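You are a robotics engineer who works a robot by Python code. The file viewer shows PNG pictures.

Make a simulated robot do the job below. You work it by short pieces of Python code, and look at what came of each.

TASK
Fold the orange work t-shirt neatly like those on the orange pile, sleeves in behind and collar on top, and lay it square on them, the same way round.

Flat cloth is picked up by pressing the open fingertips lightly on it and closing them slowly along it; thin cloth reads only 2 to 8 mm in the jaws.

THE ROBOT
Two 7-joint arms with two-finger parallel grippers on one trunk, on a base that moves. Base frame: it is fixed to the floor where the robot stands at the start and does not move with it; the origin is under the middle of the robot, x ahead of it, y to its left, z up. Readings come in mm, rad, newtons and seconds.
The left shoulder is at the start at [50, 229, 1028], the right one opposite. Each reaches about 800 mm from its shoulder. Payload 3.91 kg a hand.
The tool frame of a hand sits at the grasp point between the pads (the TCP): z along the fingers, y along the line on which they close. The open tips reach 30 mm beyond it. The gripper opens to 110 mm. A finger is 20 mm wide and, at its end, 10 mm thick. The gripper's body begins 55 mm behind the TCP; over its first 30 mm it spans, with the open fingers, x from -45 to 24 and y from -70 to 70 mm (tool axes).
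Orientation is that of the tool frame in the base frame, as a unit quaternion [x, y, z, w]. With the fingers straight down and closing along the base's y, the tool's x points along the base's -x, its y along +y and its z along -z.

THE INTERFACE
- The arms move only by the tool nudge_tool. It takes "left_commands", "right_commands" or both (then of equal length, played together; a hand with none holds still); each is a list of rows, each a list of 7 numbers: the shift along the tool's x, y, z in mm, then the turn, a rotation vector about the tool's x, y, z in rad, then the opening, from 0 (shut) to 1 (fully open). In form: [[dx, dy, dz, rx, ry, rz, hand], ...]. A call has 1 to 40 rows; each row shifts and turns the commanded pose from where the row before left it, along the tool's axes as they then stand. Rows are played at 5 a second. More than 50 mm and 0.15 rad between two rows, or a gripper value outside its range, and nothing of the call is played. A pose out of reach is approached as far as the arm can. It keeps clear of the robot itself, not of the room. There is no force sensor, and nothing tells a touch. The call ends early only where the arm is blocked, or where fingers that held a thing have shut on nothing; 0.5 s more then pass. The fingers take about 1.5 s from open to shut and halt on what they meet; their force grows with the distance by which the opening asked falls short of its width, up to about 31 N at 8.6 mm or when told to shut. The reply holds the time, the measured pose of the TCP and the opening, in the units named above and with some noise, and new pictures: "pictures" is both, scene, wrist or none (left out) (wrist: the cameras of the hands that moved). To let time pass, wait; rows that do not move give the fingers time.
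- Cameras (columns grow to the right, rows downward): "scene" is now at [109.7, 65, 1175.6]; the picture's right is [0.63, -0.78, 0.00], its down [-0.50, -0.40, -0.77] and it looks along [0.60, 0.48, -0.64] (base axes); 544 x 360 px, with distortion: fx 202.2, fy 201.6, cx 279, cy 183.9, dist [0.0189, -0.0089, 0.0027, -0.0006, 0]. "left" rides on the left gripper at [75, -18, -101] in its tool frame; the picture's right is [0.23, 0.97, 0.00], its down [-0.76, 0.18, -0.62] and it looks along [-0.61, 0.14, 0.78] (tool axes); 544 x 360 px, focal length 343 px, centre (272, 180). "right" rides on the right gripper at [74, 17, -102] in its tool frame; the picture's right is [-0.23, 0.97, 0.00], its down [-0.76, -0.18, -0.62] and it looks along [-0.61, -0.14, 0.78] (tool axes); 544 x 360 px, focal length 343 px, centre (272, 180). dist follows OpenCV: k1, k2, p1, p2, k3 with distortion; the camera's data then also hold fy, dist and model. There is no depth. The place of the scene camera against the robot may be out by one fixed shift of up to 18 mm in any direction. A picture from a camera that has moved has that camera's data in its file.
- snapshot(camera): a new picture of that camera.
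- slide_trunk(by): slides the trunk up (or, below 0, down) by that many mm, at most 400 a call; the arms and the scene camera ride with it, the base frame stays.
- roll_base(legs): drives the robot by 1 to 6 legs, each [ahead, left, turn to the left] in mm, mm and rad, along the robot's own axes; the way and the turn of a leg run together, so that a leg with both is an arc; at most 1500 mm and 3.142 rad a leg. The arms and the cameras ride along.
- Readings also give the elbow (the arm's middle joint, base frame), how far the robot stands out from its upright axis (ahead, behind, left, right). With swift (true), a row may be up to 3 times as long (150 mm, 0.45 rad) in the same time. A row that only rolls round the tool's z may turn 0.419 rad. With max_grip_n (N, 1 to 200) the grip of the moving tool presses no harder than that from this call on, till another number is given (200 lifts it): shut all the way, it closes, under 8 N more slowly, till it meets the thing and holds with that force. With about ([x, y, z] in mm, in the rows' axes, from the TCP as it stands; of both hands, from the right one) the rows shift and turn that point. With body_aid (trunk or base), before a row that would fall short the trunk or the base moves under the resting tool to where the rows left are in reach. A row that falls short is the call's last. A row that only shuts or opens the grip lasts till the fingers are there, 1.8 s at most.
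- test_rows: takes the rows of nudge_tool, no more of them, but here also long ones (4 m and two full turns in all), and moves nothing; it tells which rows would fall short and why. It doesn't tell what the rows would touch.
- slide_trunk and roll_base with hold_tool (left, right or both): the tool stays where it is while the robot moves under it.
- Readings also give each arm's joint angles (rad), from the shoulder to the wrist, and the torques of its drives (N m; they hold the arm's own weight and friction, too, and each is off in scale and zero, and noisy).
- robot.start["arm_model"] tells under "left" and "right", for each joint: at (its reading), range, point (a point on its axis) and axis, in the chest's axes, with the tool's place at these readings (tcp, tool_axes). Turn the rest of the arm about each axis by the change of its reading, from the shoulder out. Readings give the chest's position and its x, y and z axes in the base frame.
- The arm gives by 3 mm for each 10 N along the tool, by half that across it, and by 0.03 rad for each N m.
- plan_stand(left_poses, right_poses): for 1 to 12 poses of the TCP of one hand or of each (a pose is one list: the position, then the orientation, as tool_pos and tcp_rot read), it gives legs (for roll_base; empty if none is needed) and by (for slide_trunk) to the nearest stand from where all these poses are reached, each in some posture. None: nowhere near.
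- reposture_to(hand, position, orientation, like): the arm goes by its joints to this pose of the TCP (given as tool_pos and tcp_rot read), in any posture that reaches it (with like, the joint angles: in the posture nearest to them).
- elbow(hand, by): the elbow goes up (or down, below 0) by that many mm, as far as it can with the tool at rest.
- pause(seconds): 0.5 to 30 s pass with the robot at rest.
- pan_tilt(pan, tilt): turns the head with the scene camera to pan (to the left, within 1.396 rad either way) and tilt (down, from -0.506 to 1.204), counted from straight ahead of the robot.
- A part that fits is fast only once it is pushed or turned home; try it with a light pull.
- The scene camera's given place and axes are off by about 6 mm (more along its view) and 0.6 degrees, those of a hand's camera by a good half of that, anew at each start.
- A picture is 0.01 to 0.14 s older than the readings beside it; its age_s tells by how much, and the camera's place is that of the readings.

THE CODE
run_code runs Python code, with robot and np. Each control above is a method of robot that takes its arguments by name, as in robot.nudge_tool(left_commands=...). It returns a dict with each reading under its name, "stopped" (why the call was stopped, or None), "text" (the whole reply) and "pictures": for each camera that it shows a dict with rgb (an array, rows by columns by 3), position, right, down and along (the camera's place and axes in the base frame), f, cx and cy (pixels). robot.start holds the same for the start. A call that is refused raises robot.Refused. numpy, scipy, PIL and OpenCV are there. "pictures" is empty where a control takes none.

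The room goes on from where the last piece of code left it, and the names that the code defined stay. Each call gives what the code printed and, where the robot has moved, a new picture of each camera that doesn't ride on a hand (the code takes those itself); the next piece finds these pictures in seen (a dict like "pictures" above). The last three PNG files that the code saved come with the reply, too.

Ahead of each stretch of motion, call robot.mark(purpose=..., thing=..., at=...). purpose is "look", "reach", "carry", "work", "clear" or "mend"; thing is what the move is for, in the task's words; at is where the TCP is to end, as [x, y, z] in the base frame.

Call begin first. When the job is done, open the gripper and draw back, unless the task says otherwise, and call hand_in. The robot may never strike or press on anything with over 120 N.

Request:
begin()

```text
The code runs in /workdir/runs/start0.
time: 0.0
left_tool_pos: [265.5, 400.4, 1128.9]
left_tcp_rot: [0.004, 1.0, -0.001, -0.002]
left_gripper_width: 110.0
left_joint angles: [0.41, 2.353, 0.021, 1.843, 2.426, -1.801, 0.206]
left_joint torques: [1.34, 9.8, 5.73, -4.31, -0.09, -0.06, -0.07]
left_elbow: [-19.1, 449.0, 1237.0]
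right_tool_pos: [284.4, 54.7, 1121.1]
right_tcp_rot: [0.004, 1.0, 0.001, 0.0]
right_gripper_width: 110.0
right_joint angles: [2.374, 0.099, -1.484, 1.552, 2.375, -1.716, 1.559]
right_joint torques: [11.59, 2.46, 3.29, -3.57, 0.02, 0.01, 0.05]
right_elbow: [264.0, -240.0, 1253.1]
trunk travel left (down, up): [-248.0, 255.0]
robot x, y, heading: [-0.2, 3.5, 0.006]
stands out: [340.0, 300.0, 520.0, 300.0]
chest position: [0.0, 0.0, 1028.4]
chest axes: [[1.0, 0.0, 0.0], [0.0, 1.0, 0.0], [0.0, 0.0, 1.0]]
head pan, tilt: [0.679, 0.698]
at 0 s; pictures: scene
```

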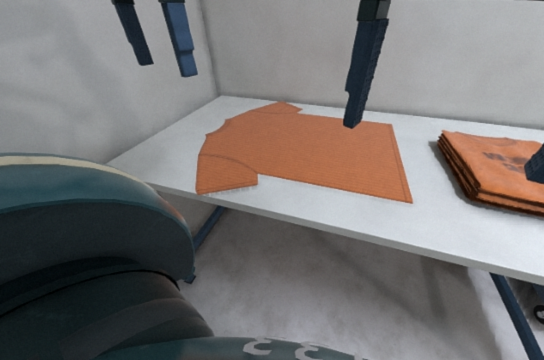

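```python
from PIL import Image
import json
print(robot.start.keys())
for k,v in robot.start.items():
    if k not in('pictures','text'): print(k, v)
def save(p,name,scale=2):
    im=Image.fromarray(p['rgb']); im=im.resize((im.width*scale,im.height*scale),Image.LANCZOS); im.save(name)
P={}
for c in ['scene','left','right']:
    r=robot.snapshot(camera=c)
    p=r['pictures'][c]; P[c]=p
    print(c,{k:v for k,v in p.items() if k!='rgb'})
    save(p,c+'.png')
```

```text
dict_keys(['stopped', 'text', 'time', 'left_tool_pos', 'left_tcp_rot', 'left_gripper_width', 'left_joint angles', 'left_joint torques', 'left_elbow', 'right_tool_pos', 'right_tcp_rot', 'right_gripper_width', 'right_joint angles', 'right_joint torques', 'right_elbow', 'trunk travel left (down, up)', 'robot x, y, heading', 'stands out', 'chest position', 'chest axes', 'head pan, tilt', 'pictures', 'arm_model'])
stopped None
time 0.0
left_tool_pos [265.5, 400.4, 1128.9]
left_tcp_rot [0.004, 1.0, -0.001, -0.002]
left_gripper_width 110.0
left_joint angles [0.41, 2.353, 0.021, 1.843, 2.426, -1.801, 0.206]
left_joint torques [1.34, 9.8, 5.73, -4.31, -0.09, -0.06, -0.07]
left_elbow [-19.1, 449.0, 1237.0]
right_tool_pos [284.4, 54.7, 1121.1]
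right_tcp_rot [0.004, 1.0, 0.001, 0.0]
right_gripper_width 110.0
right_joint angles [2.374, 0.099, -1.484, 1.552, 2.375, -1.716, 1.559]
right_joint torques [11.59, 2.46, 3.29, -3.57, 0.02, 0.01, 0.05]
right_elbow [264.0, -240.0, 1253.1]
trunk travel left (down, up) [-248.0, 255.0]
robot x, y, heading [-0.2, 3.5, 0.006]
stands out [340.0, 300.0, 520.0, 300.0]
chest position [0.0, 0.0, 1028.4]
chest axes [[1.0, 0.0, 0.0], [0.0, 1.0, 0.0], [0.0, 0.0, 1.0]]
head pan, tilt [0.679, 0.698]
arm_model {'left': {'at': [0.41103, 2.35323, 0.02147, 1.8422, 2.42583, -1.80101, 0.20543], 'range': [[-1.15192, 2.96706], [-0.40143, 2.56563], [-2.56563, 2.56563], [0.03491, 2.51327], [-2.86234, 2.86234], [-2.00713, 2.00713], [-3.00197, 3.00197]], 'point': [[50.0, 164.6, 0.0], [50.0, 229.0, 0.0], [23.8, 295.0, 60.1], [-19.1, 448.6, 208.6], [71.8, 442.5, 244.9], [266.2, 400.7, 290.8], [265.9, 400.6, 235.8]], 'axis': [[0.0, -1.0, 0.0], [0.9167, 0.0, 0.3995], [0.2816, -0.7092, -0.6463], [0.3029, 0.7048, -0.6415], [-0.9526, 0.2047, -0.2249], [-0.2107, -0.9776, 0.0028], [0.0039, 0.002, 1.0]], 'slides': [False, False, False, False, False, False, False], 'tcp': [265.4, 400.4, 100.8], 'tool_axes': [[-1.0, 0.0068, 0.0039], [0.0068, 1.0, -0.002], [-0.0039, -0.002, -1.0]]}, 'right': {'at': [2.374, 0.10018, -1.48405, 1.55107, 2.37592, -1.71496, 1.55788], 'range': [[-1.15192, 2.96706], [-0.40143, 2.56563], [-2.56563, 2.56563], [0.03491, 2.51327], [-2.86234, 2.86234], [-2.00713, 2.00713], [-3.00197, 3.00197]], 'point': [[50.0, -164.6, 0.0], [50.0, -229.0, 0.0], [114.3, -238.3, 66.6], [264.3, -240.2, 224.6], [280.1, -147.6, 252.9], [284.3, 54.1, 282.6], [284.3, 54.3, 227.6]], 'axis': [[0.0, -1.0, 0.0], [0.7195, 0.0, -0.6944], [0.691, -0.1, 0.7159], [-0.7229, -0.0861, 0.6856], [0.0206, 0.9891, 0.146], [0.9998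, -0.0208, 0.0], [0.0, 0.0024, -1.0]], 'slides': [False, False, False, False, False, False, False], 'tcp': [284.3, 54.6, 92.6], 'tool_axes': [[-1.0, 0.0079, 0.0], [0.0079, 1.0, 0.0024], [0.0, 0.0024, -1.0]]}}
scene {'position': array([ 109.7,   65. , 1175.6]), 'right': array([ 0.6286, -0.7777,  0.    ]), 'down': array([-0.4996, -0.4039, -0.7663]), 'along': array([ 0.596 ,  0.4817, -0.6424]), 'f': 202.2, 'cx': 279.0, 'cy': 183.9, 'fy': 201.6, 'dist': array([ 0.0189, -0.0089,  0.0027, -0.0006,  0.    ]), 'model': 'radial', 'age_s': 0.038}
left {'position': array([ 190.5,  383. , 1230.4]), 'right': array([-0.2207,  0.9754, -0.0022]), 'down': array([0.7644, 0.1744, 0.6207]), 'along': array([ 0.6058,  0.1353, -0.784 ]), 'f': 342.7, 'cx': 272.0, 'cy': 180.0, 'age_s': 0.055}
right {'position': array([ 210.3,   72.6, 1222. ]), 'right': array([0.2347, 0.9721, 0.0018]), 'down': array([ 0.7596, -0.1845,  0.6237]), 'along': array([ 0.6066, -0.145 , -0.7817]), 'f': 342.7, 'cx': 272.0, 'cy': 180.0, 'age_s': 0.047}
at 0 s; pictures: scene.png, left.png, right.png
```

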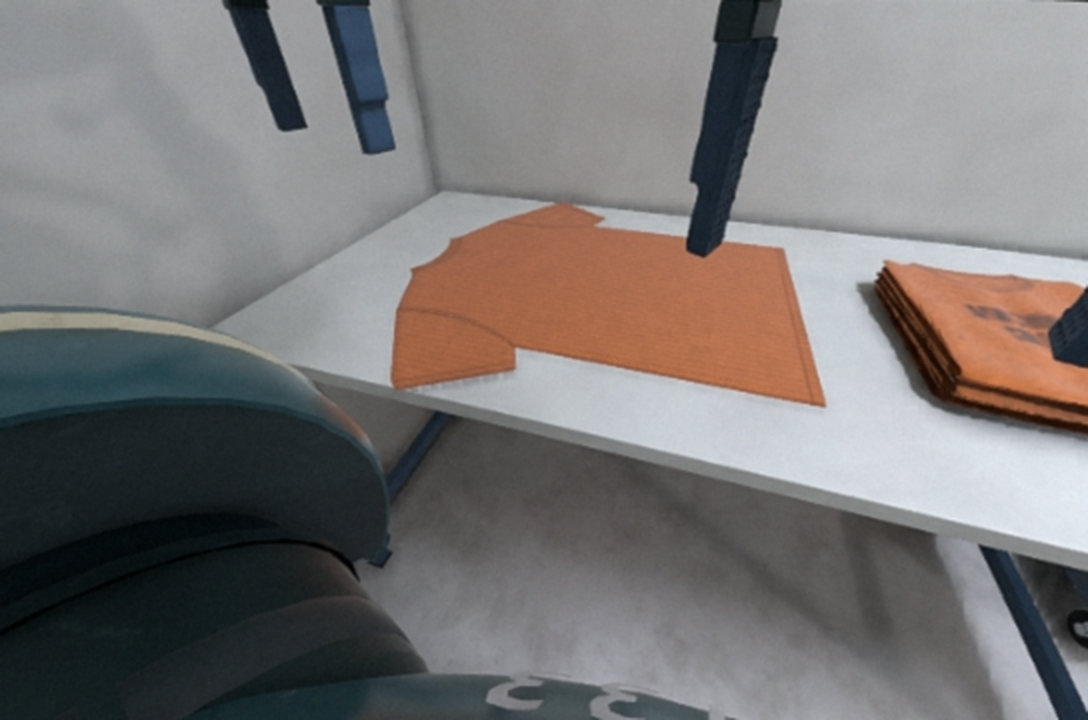

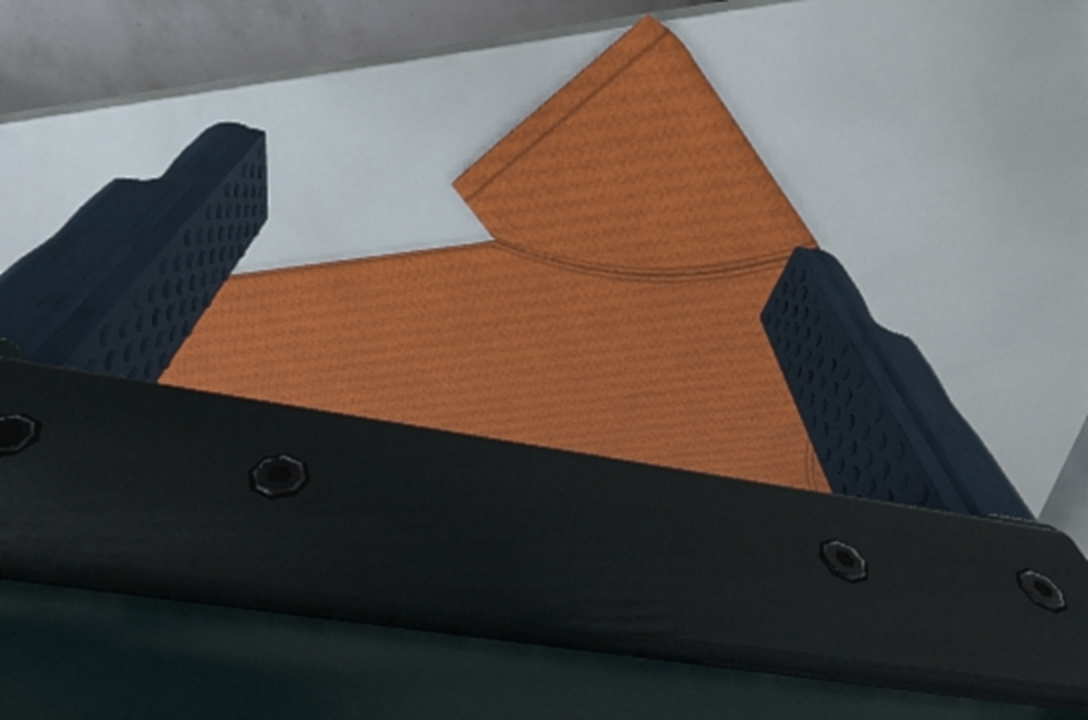

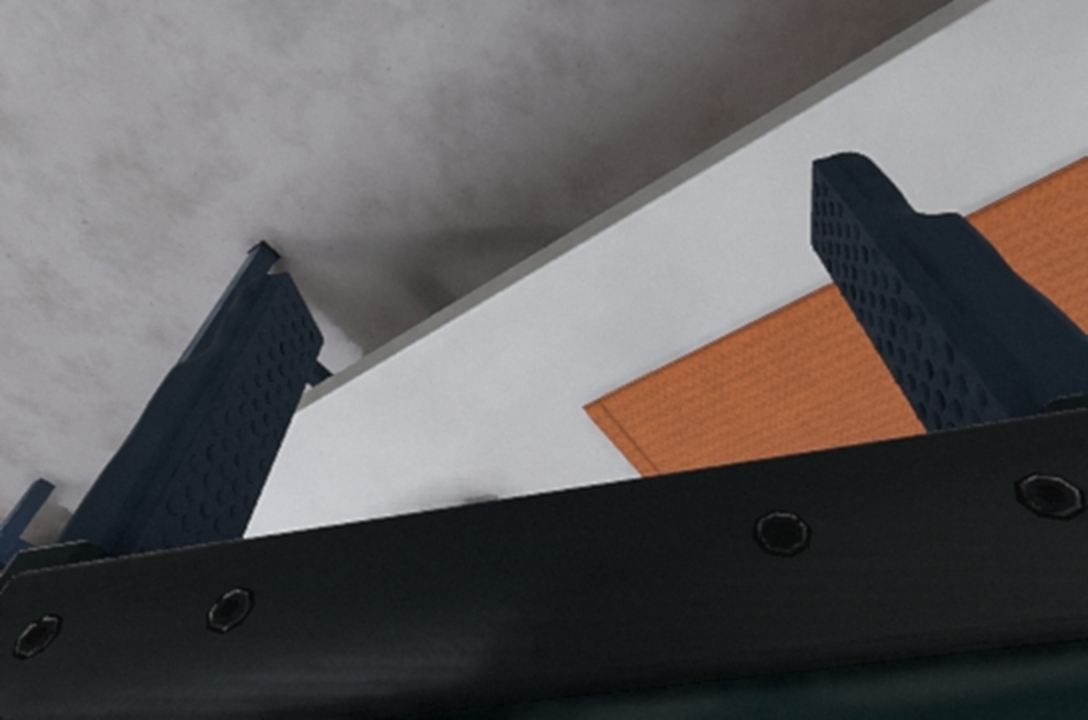

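```python
import cv2
def ray(p,u,v):
    if 'dist' in p and p.get('dist') is not None:
        K=np.array([[p['f'],0,p['cx']],[0,p.get('fy',p['f']),p['cy']],[0,0,1]])
        xy=cv2.undistortPoints(np.array([[[u,v]]],float),K,np.array(p['dist'],float))[0,0]
    else: xy=[(u-p['cx'])/p['f'],(v-p['cy'])/p['f']]
    d=xy[0]*np.array(p['right'])+xy[1]*np.array(p['down'])+np.array(p['along'])
    return np.array(p['position'],float),d/np.linalg.norm(d)
def onz(p,u,v,z):
    o,d=ray(p,u,v); return o+d*(z-o[2])/d[2]
def tri(rs):
    A=np.zeros((3,3));b=np.zeros(3)
    for o,d in rs:
        M=np.eye(3)-np.outer(d,d);A+=M;b+=M@o
    x=np.linalg.solve(A,b)
    return x,[round(np.linalg.norm(np.cross(x-o,d)),1) for o,d in rs]
def proj(p,X):
    X=np.atleast_2d(X)-np.array(p['position'])
    c=np.stack([X@p['right'],X@p['down'],X@p['along']],-1)
    x=c[...,0]/c[...,2];y=c[...,1]/c[...,2]
    if 'dist' in p:
        k1,k2,p1,p2,k3=p['dist'];r2=x*x+y*y
        f=1+k1*r2+k2*r2*r2+k3*r2**3
        x,y=x*f+2*p1*x*y+p2*(r2+2*x*x),y*f+p1*(r2+2*y*y)+2*p2*x*y
    return np.stack([x*p['f']+p['cx'],y*p.get('fy',p['f'])+p['cy']],-1)
np.set_printoptions(precision=1,suppress=True)
def h(u): return (u-0.5)/2
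for a,c,b in [((395,389),'left',(650,14)),((515,369),'left',(453,184)),((515,347),'left',(494,239)),((826,406),'right',(583,406)),((398,309),'left',(818,246))]:
    print(tri([ray(P['scene'],h(a[0]),h(a[1])),ray(P[c],h(b[0]),h(b[1]))]))
robot.mark(purpose='look',thing='orange pile',at=[284,55,1121])
r=robot.pan_tilt(pan=-0.25,tilt=0.65)
P['s2']=r['pictures']['scene']; save(P['s2'],'s2.png')
print(r['text'])
```

```text
(array([262.5, 452.4, 835.7]), [np.float64(5.6), np.float64(5.6)])
(array([381.4, 364. , 834.5]), [np.float64(6.6), np.float64(6.6)])
(array([413.1, 394.9, 836.4]), [np.float64(7.5), np.float64(7.5)])
(array([530.5,  29.7, 866.2]), [np.float64(6.4), np.float64(6.4)])
(array([367. , 597.9, 842.9]), [np.float64(6.3), np.float64(6.3)])
time: 1.6
left_tool_pos: [265.5, 400.4, 1128.9]
left_tcp_rot: [0.004, 1.0, -0.001, -0.002]
left_gripper_width: 110.0
left_joint angles: [0.41, 2.353, 0.021, 1.843, 2.426, -1.801, 0.206]
left_joint torques: [1.21, 9.43, 5.54, -4.32, -0.14, -0.08, -0.08]
left_elbow: [-19.1, 449.0, 1237.0]
right_tool_pos: [284.4, 54.7, 1121.1]
right_tcp_rot: [0.004, 1.0, 0.001, 0.0]
right_gripper_width: 110.0
right_joint angles: [2.374, 0.099, -1.484, 1.552, 2.375, -1.716, 1.559]
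right_joint torques: [11.6, 2.38, 3.27, -3.61, 0.02, 0.0, 0.06]
right_elbow: [264.0, -240.0, 1253.1]
trunk travel left (down, up): [-248.0, 255.0]
robot x, y, heading: [-0.2, 3.5, 0.006]
stands out: [340.0, 300.0, 520.0, 300.0]
chest position: [0.0, 0.0, 1028.4]
chest axes: [[1.0, 0.0, 0.0], [0.0, 1.0, 0.0], [0.0, 0.0, 1.0]]
head pan, tilt: [-0.25, 0.649]
at 2 s; pictures: scene, s2.png
```

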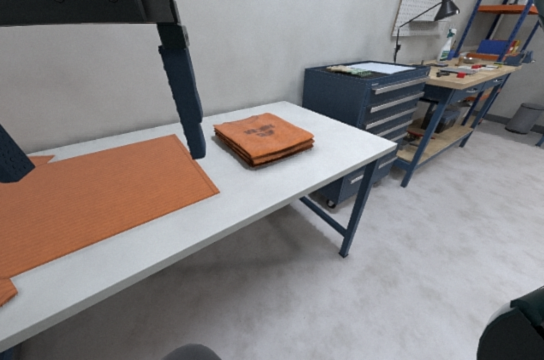

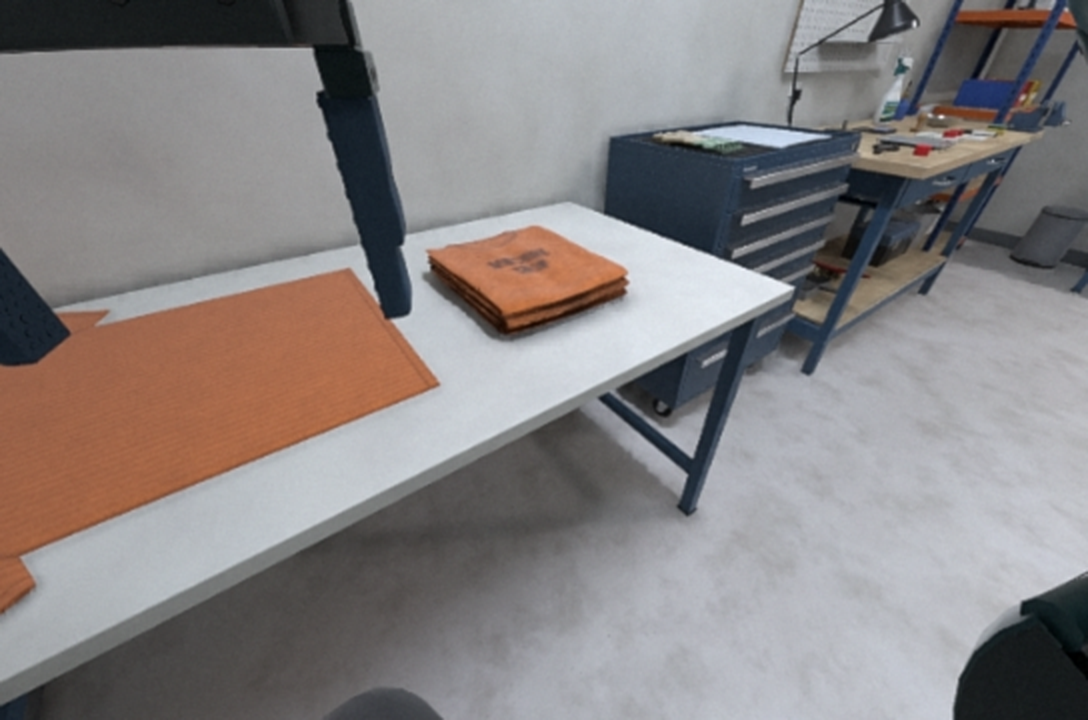

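```python
def ortho(p,z,x0,x1,y0,y1,s=1.0,grid=100):
    xs=np.arange(x1,x0,-1/s);ys=np.arange(y1,y0,-1/s)
    X,Y=np.meshgrid(xs,ys,indexing='ij')
    Pn=np.stack([X,Y,np.full_like(X,z)],-1)
    uv=proj(p,Pn).astype(np.float32)
    dep=(Pn-np.array(p['position']))@np.array(p['along'])
    c=(Pn-np.array(p['position']))
    rr=np.hypot(c@p['right'],c@p['down'])/np.maximum(dep,1e-3)
    uv[(dep<=1)|(rr>1.9)]=-100
    im=cv2.remap(p['rgb'],uv[...,0],uv[...,1],cv2.INTER_CUBIC)
    im=np.ascontiguousarray(im)
    if grid:
        ov=im.copy()
        for x in np.arange(np.ceil(x0/grid)*grid,x1,grid):
            i=int((x1-x)*s);cv2.line(ov,(0,i),(im.shape[1],i),(0,255,255),1);cv2.putText(im,str(int(x)),(2,i-2),0,0.4,(255,255,0),1)
        for y in np.arange(np.ceil(y0/grid)*grid,y1,grid):
            j=int((y1-y)*s);cv2.line(ov,(j,0),(j,im.shape[0]),(0,255,255),1);cv2.putText(im,str(int(y)),(j+2,12),0,0.4,(255,255,0),1)
        im=cv2.addWeighted(im,0.75,ov,0.25,0)
    return im
Image.fromarray(ortho(P['scene'],835,100,1400,-700,1100,0.7)).save('o1.png')
Image.fromarray(ortho(P['s2'],835,100,1400,-700,1100,0.7)).save('o2.png')
Image.fromarray(P['s2']['rgb'][100:180,200:330]).resize((1170,720),Image.BICUBIC).save('z.png')
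```

```text
at 2 s; pictures: o1.png, o2.png, z.png
```

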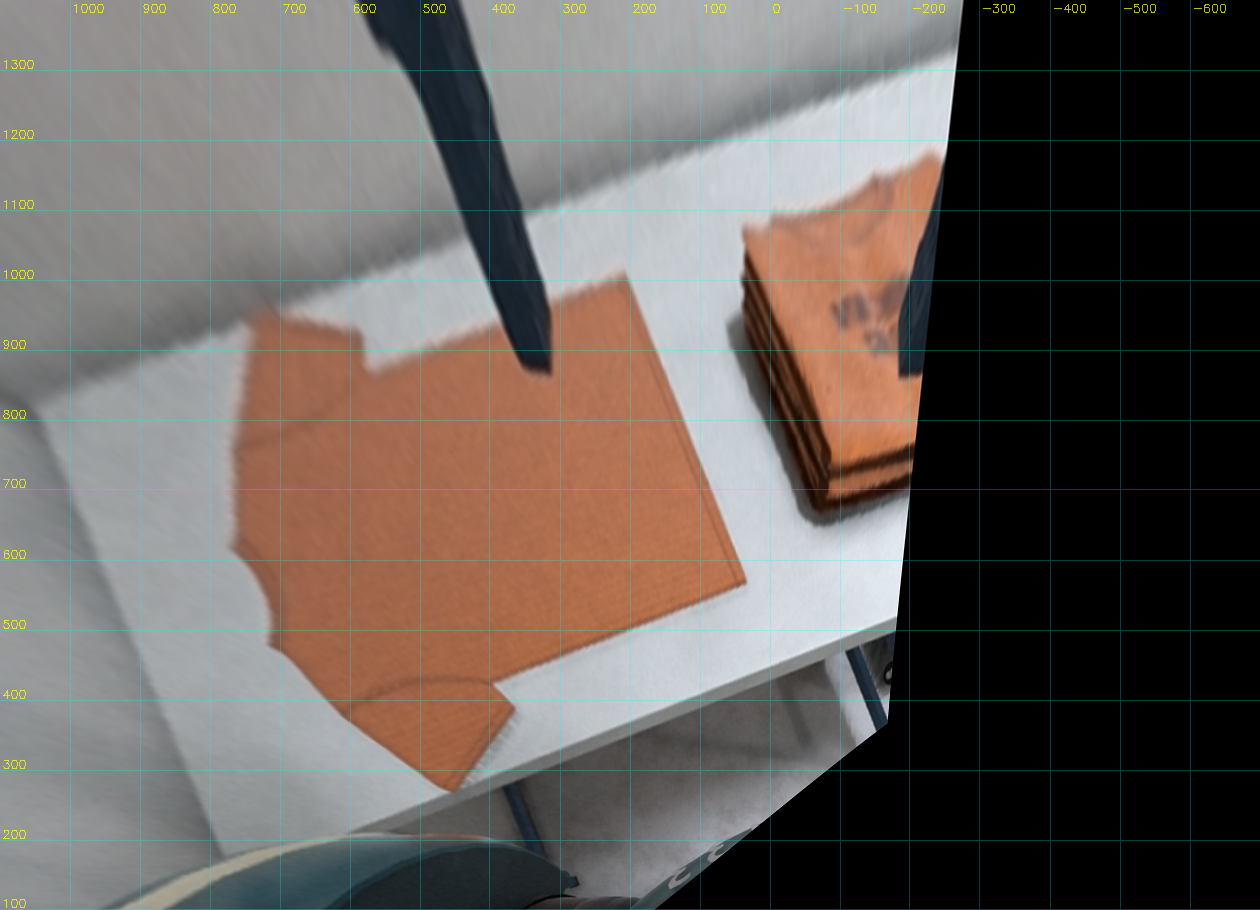

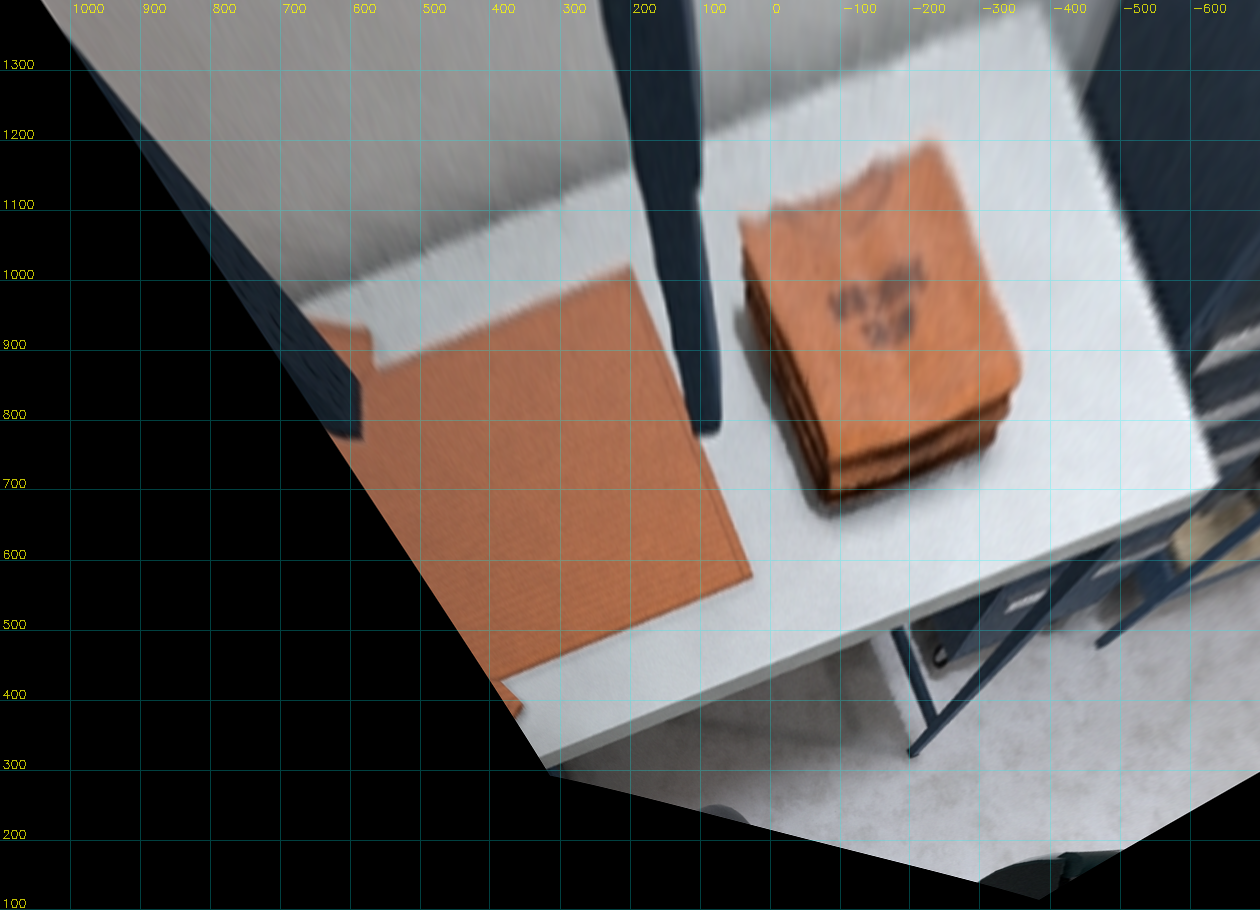

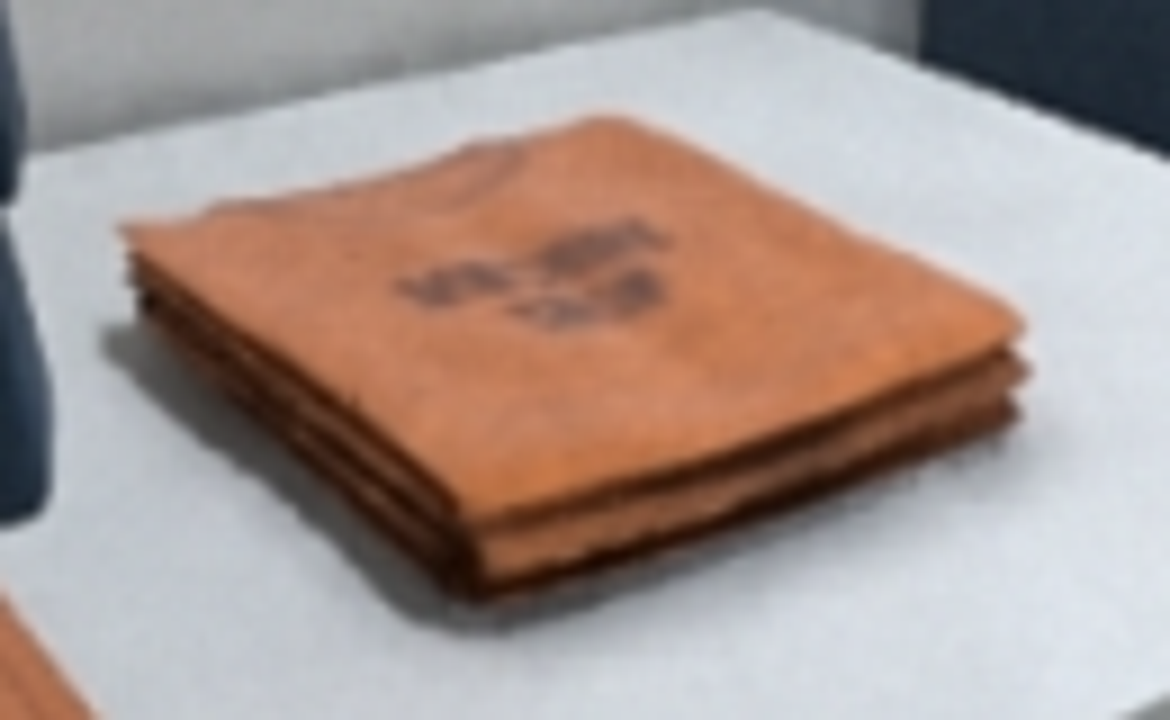

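```python
robot.mark(purpose='look',thing='room between robot and table',at=[284,55,1121])
r=robot.pan_tilt(pan=0.38,tilt=1.2)
P['s3']=r['pictures']['scene']; save(P['s3'],'s3.png')
print({k:v for k,v in P['s3'].items() if k!='rgb'})
```

```text
{'position': array([  89.3,   23.9, 1132.6]), 'right': array([ 0.4, -0.9,  0. ]), 'down': array([-0.9, -0.3, -0.4]), 'along': array([ 0.3,  0.1, -0.9]), 'f': 202.2, 'cx': 279.0, 'cy': 183.9, 'fy': 201.6, 'dist': array([ 0., -0.,  0., -0.,  0.]), 'model': 'radial', 'age_s': 0.031}
at 3 s; pictures: scene, s3.png
```

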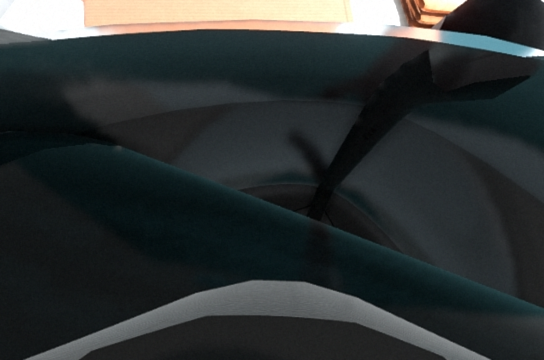

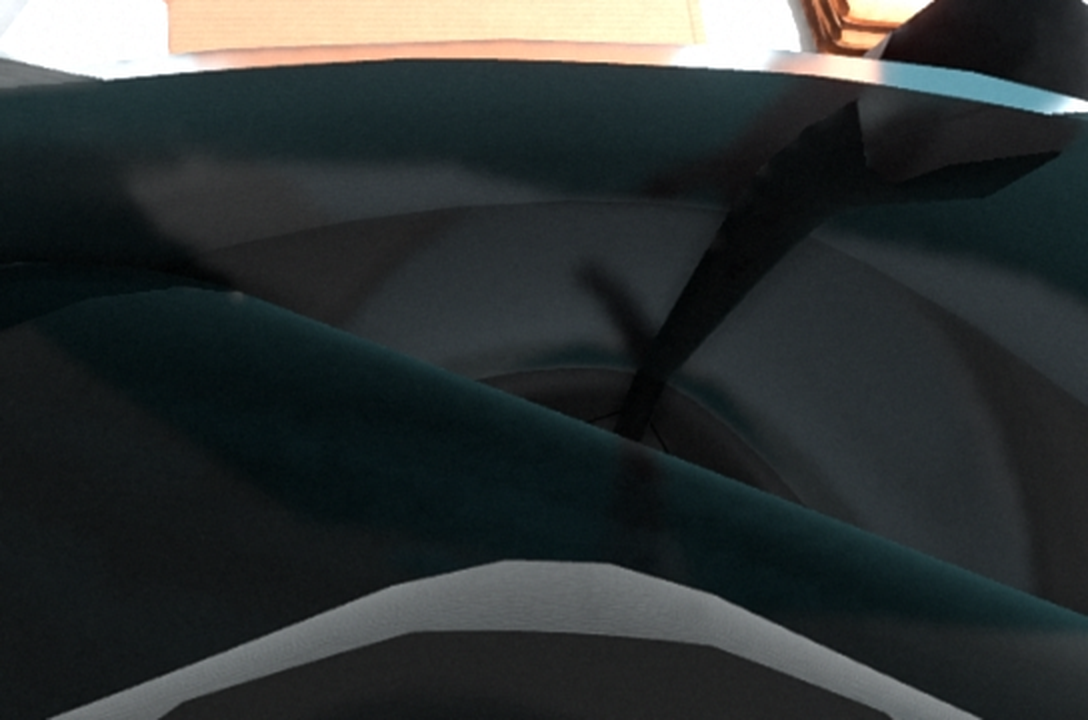

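```python
np.set_printoptions(precision=3,suppress=True)
r=robot.pan_tilt(pan=0.0,tilt=0.88)
P['s4']=r['pictures']['scene']; save(P['s4'],'s4.png')
print({k:v for k,v in P['s4'].items() if k!='rgb'})
print({k:v for k,v in P['s2'].items() if k!='rgb'})
from scipy.spatial.transform import Rotation as Rot
TH=np.radians(21.8)
U=np.array([np.cos(TH),np.sin(TH),0]);V=np.array([-np.sin(TH),np.cos(TH),0]);Z=np.array([0,0,1.])
def W(u,v,z): return U*u+V*v+Z*z
def T(p): p=np.array(p,float); return np.array([p@U,p@V,p[2]])
R0=Rot.from_quat([0,1,0,0])
Rt=Rot.from_rotvec(Z*TH)*R0
for u in [800,900,1000,1050,1100]:
    try:
        r=robot.plan_stand(left_poses=[list(W(u,400,865))+list(Rt.as_quat())],right_poses=[list(W(u,-100,865))+list(Rt.as_quat())])
        print(u,r if r is None else r['text'])
    except Exception as e: print(u,e)
```

```text
{'position': array([ 121.3,   -0.1, 1157.9]), 'right': array([-0.002, -1.   ,  0.   ]), 'down': array([-0.769,  0.001, -0.639]), 'along': array([ 0.639, -0.001, -0.769]), 'f': 202.2, 'cx': 279.0, 'cy': 183.9, 'fy': 201.6, 'dist': array([ 0.019, -0.009,  0.003, -0.001,  0.   ]), 'model': 'radial', 'age_s': 0.041}
{'position': array([ 131.8,  -26.1, 1180.6]), 'right': array([-0.247, -0.969,  0.   ]), 'down': array([-0.587,  0.149, -0.796]), 'along': array([ 0.771, -0.196, -0.605]), 'f': 202.2, 'cx': 279.0, 'cy': 183.9, 'fy': 201.6, 'dist': array([ 0.019, -0.009,  0.003, -0.001,  0.   ]), 'model': 'radial', 'age_s': 0.033}
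800 legs: [[225.0, 150.0, 0.0], [0.0, 0.0, 0.262]]
by: 0.0
900 legs: None
by: None
1000 legs: None
by: None
1050 legs: None
by: None
1100 legs: None
by: None
at 5 s; pictures: scene, s4.png
```

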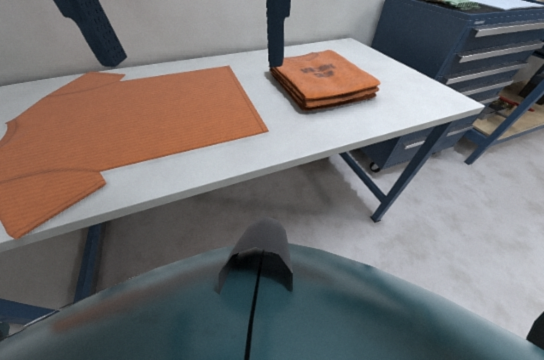

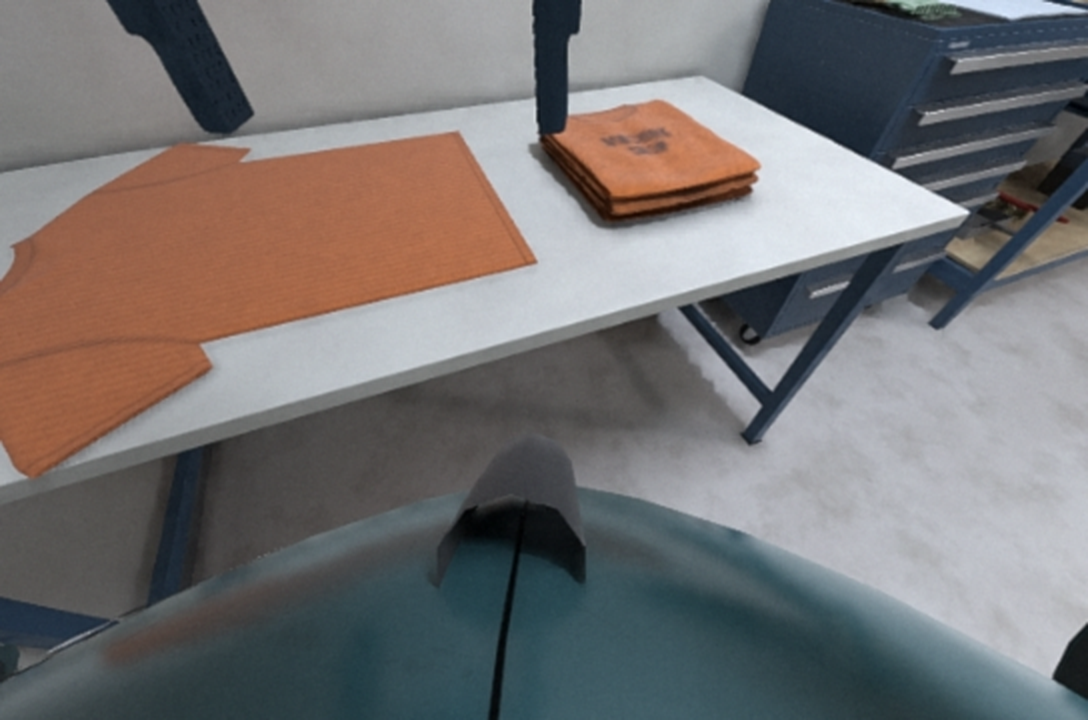

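```python
def orient(yaw=0,tilt=0,roll=0):
    # tilt: fingers lean away from the robot (+u); yaw about vertical, roll about u
    return Rot.from_rotvec(Z*(TH+yaw))*Rot.from_rotvec([roll,0,0])*Rot.from_rotvec([0,-tilt,0])*R0
for tl in [0,0.5,0.8,1.0]:
  for u in [820,850,880,920,960,1000,1040,1080]:
    q=list(orient(0,tl).as_quat())
    r=robot.plan_stand(left_poses=[list(W(u,330,865))+q],right_poses=[list(W(u,-150,865))+q])
    if r['legs'] is None: print(tl,u,None);break
    L=r['legs']; print(tl,u,L,r['by'],T([L[0][0],L[0][1],0]) if L else None)
```

```text
0 820 [[225.0, 150.0, 0.0], [0.0, 0.0, 0.262]] 0.0 [264.614  55.715   0.   ]
0 850 [[225.0, 150.0, 0.0], [0.0, 0.0, 0.262]] 0.0 [264.614  55.715   0.   ]
0 880 None
0.5 820 [[225.0, 75.0, 0.0], [0.0, 0.0, 0.262]] 0.0 [236.762 -13.921   0.   ]
0.5 850 [[225.0, 150.0, 0.0], [0.0, 0.0, 0.262]] 0.0 [264.614  55.715   0.   ]
0.5 880 [[225.0, 150.0, 0.0], [0.0, 0.0, 0.262]] 0.0 [264.614  55.715   0.   ]
0.5 920 [[225.0, 150.0, 0.0], [0.0, 0.0, 0.262]] 0.0 [264.614  55.715   0.   ]
0.5 960 None
0.8 820 [[225.0, 75.0, 0.0]] 0.0 [236.762 -13.921   0.   ]
0.8 850 [[225.0, 75.0, 0.0], [0.0, 0.0, 0.262]] 0.0 [236.762 -13.921   0.   ]
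0.8 880 [[225.0, 150.0, 0.0], [0.0, 0.0, 0.262]] 0.0 [264.614  55.715   0.   ]
0.8 920 [[225.0, 150.0, 0.0], [0.0, 0.0, 0.262]] 0.0 [264.614  55.715   0.   ]
0.8 960 [[225.0, 150.0, 0.0], [0.0, 0.0, 0.262]] 0.0 [264.614  55.715   0.   ]
0.8 1000 [[225.0, 150.0, 0.0], [0.0, 0.0, 0.262]] 0.0 [264.614  55.715   0.   ]
0.8 1040 None
1.0 820 [[225.0, 75.0, 0.0]] 0.0 [236.762 -13.921   0.   ]
1.0 850 [[150.0, 150.0, 0.0], [0.0, 0.0, 0.262]] 0.0 [194.978  83.568   0.   ]
1.0 880 [[225.0, 75.0, 0.0], [0.0, 0.0, 0.262]] 0.0 [236.762 -13.921   0.   ]
1.0 920 [[225.0, 150.0, 0.0], [0.0, 0.0, 0.262]] 0.0 [264.614  55.715   0.   ]
1.0 960 [[225.0, 150.0, 0.0], [0.0, 0.0, 0.262]] 0.0 [264.614  55.715   0.   ]
1.0 1000 [[225.0, 150.0, 0.0], [0.0, 0.0, 0.262]] 0.0 [264.614  55.715   0.   ]
1.0 1040 None
at 5 s; pictures: scene
```

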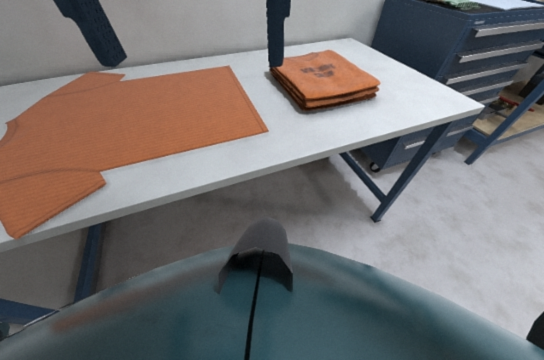

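```python
def orthoT(p,z,u0,u1,v0,v1,s=1.0,grid=50):
    us=u1-(np.arange(int((u1-u0)*s)))/s;vs=v1-(np.arange(int((v1-v0)*s)))/s
    A,B=np.meshgrid(us,vs,indexing='ij')
    Pn=A[...,None]*U+B[...,None]*V+Z*z
    uv=proj(p,Pn).astype(np.float32)
    c=(Pn-np.array(p['position']));dep=c@np.array(p['along'])
    rr=np.hypot(c@p['right'],c@p['down'])/np.maximum(dep,1e-3)
    uv[(dep<=1)|(rr>1.9)]=-100
    im=np.ascontiguousarray(cv2.remap(p['rgb'],uv[...,0],uv[...,1],cv2.INTER_CUBIC))
    if grid:
        ov=im.copy()
        for x in np.arange(np.ceil(u0/grid)*grid,u1,grid):
            i=int(round((u1-x)*s));cv2.line(ov,(0,i),(im.shape[1],i),(0,255,255),1)
        for y in np.arange(np.ceil(v0/grid)*grid,v1,grid):
            j=int(round((v1-y)*s));cv2.line(ov,(j,0),(j,im.shape[0]),(0,255,255),1)
        im=cv2.addWeighted(im,0.8,ov,0.2,0)
        for x in np.arange(np.ceil(u0/grid)*grid,u1,grid):
            i=int(round((u1-x)*s));cv2.putText(im,str(int(x)),(2,i-2),0,0.4,(255,255,0),1)
        for y in np.arange(np.ceil(v0/grid)*grid,v1,grid):
            j=int(round((v1-y)*s));cv2.putText(im,str(int(y)),(j+2,12),0,0.35,(255,255,0),1)
    return im
def so(p,z,name,*a,**k): Image.fromarray(orthoT(p,z,*a,**k)).save(name)
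so(P['scene'],835,'o1.png',350,1200,-650,750,0.95)
so(P['s4'],835,'o2.png',350,1200,-900,550,0.95)
a=orthoT(P['left'],835,350,800,-400,750);b=orthoT(P['right'],835,350,800,-400,750)
Image.fromarray(np.vstack([a,b])).save('o3.png')
for v in [-400,-300,-200,-100,0,100,200,300]:
  for u in [860,880,900,920]:
    q=list(Rt.as_quat())
    r=robot.plan_stand(left_poses=[list(W(u,v+229,865))+q],right_poses=[list(W(u,v-229,865))+q])
    L=r['legs']
    if L is None: break
    print(v,u,L,r['by'],T([L[0][0],L[0][1],0]) if L else None)
```

```text
-400 860 [[375.0, -225.0, 0.0], [0.0, 0.0, 0.262]] 0.0 [ 264.624 -348.172    0.   ]
-300 860 [[375.0, -225.0, 0.0], [0.0, 0.0, 0.262]] 0.0 [ 264.624 -348.172    0.   ]
-200 860 [[300.0, 0.0, 0.0], [0.0, 0.0, 0.262]] 0.0 [ 278.546 -111.41     0.   ]
-100 860 [[300.0, 0.0, 0.0], [0.0, 0.0, 0.262]] 0.0 [ 278.546 -111.41     0.   ]
-100 880 [[300.0, 0.0, 0.0], [0.0, 0.0, 0.262]] 0.0 [ 278.546 -111.41     0.   ]
0 860 [[300.0, 0.0, 0.0], [0.0, 0.0, 0.262]] 0.0 [ 278.546 -111.41     0.   ]
100 860 [[225.0, 150.0, 0.0], [0.0, 0.0, 0.262]] 0.0 [264.614  55.715   0.   ]
200 860 [[150.0, 375.0, 0.0], [0.0, 0.0, 0.262]] 0.0 [278.536 292.477   0.   ]
300 860 [[150.0, 375.0, 0.0], [0.0, 0.0, 0.262]] 0.0 [278.536 292.477   0.   ]
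300 880 [[150.0, 375.0, 0.0], [0.0, 0.0, 0.262]] 0.0 [278.536 292.477   0.   ]
at 5 s; pictures: scene, o1.png, o2.png, o3.png
```

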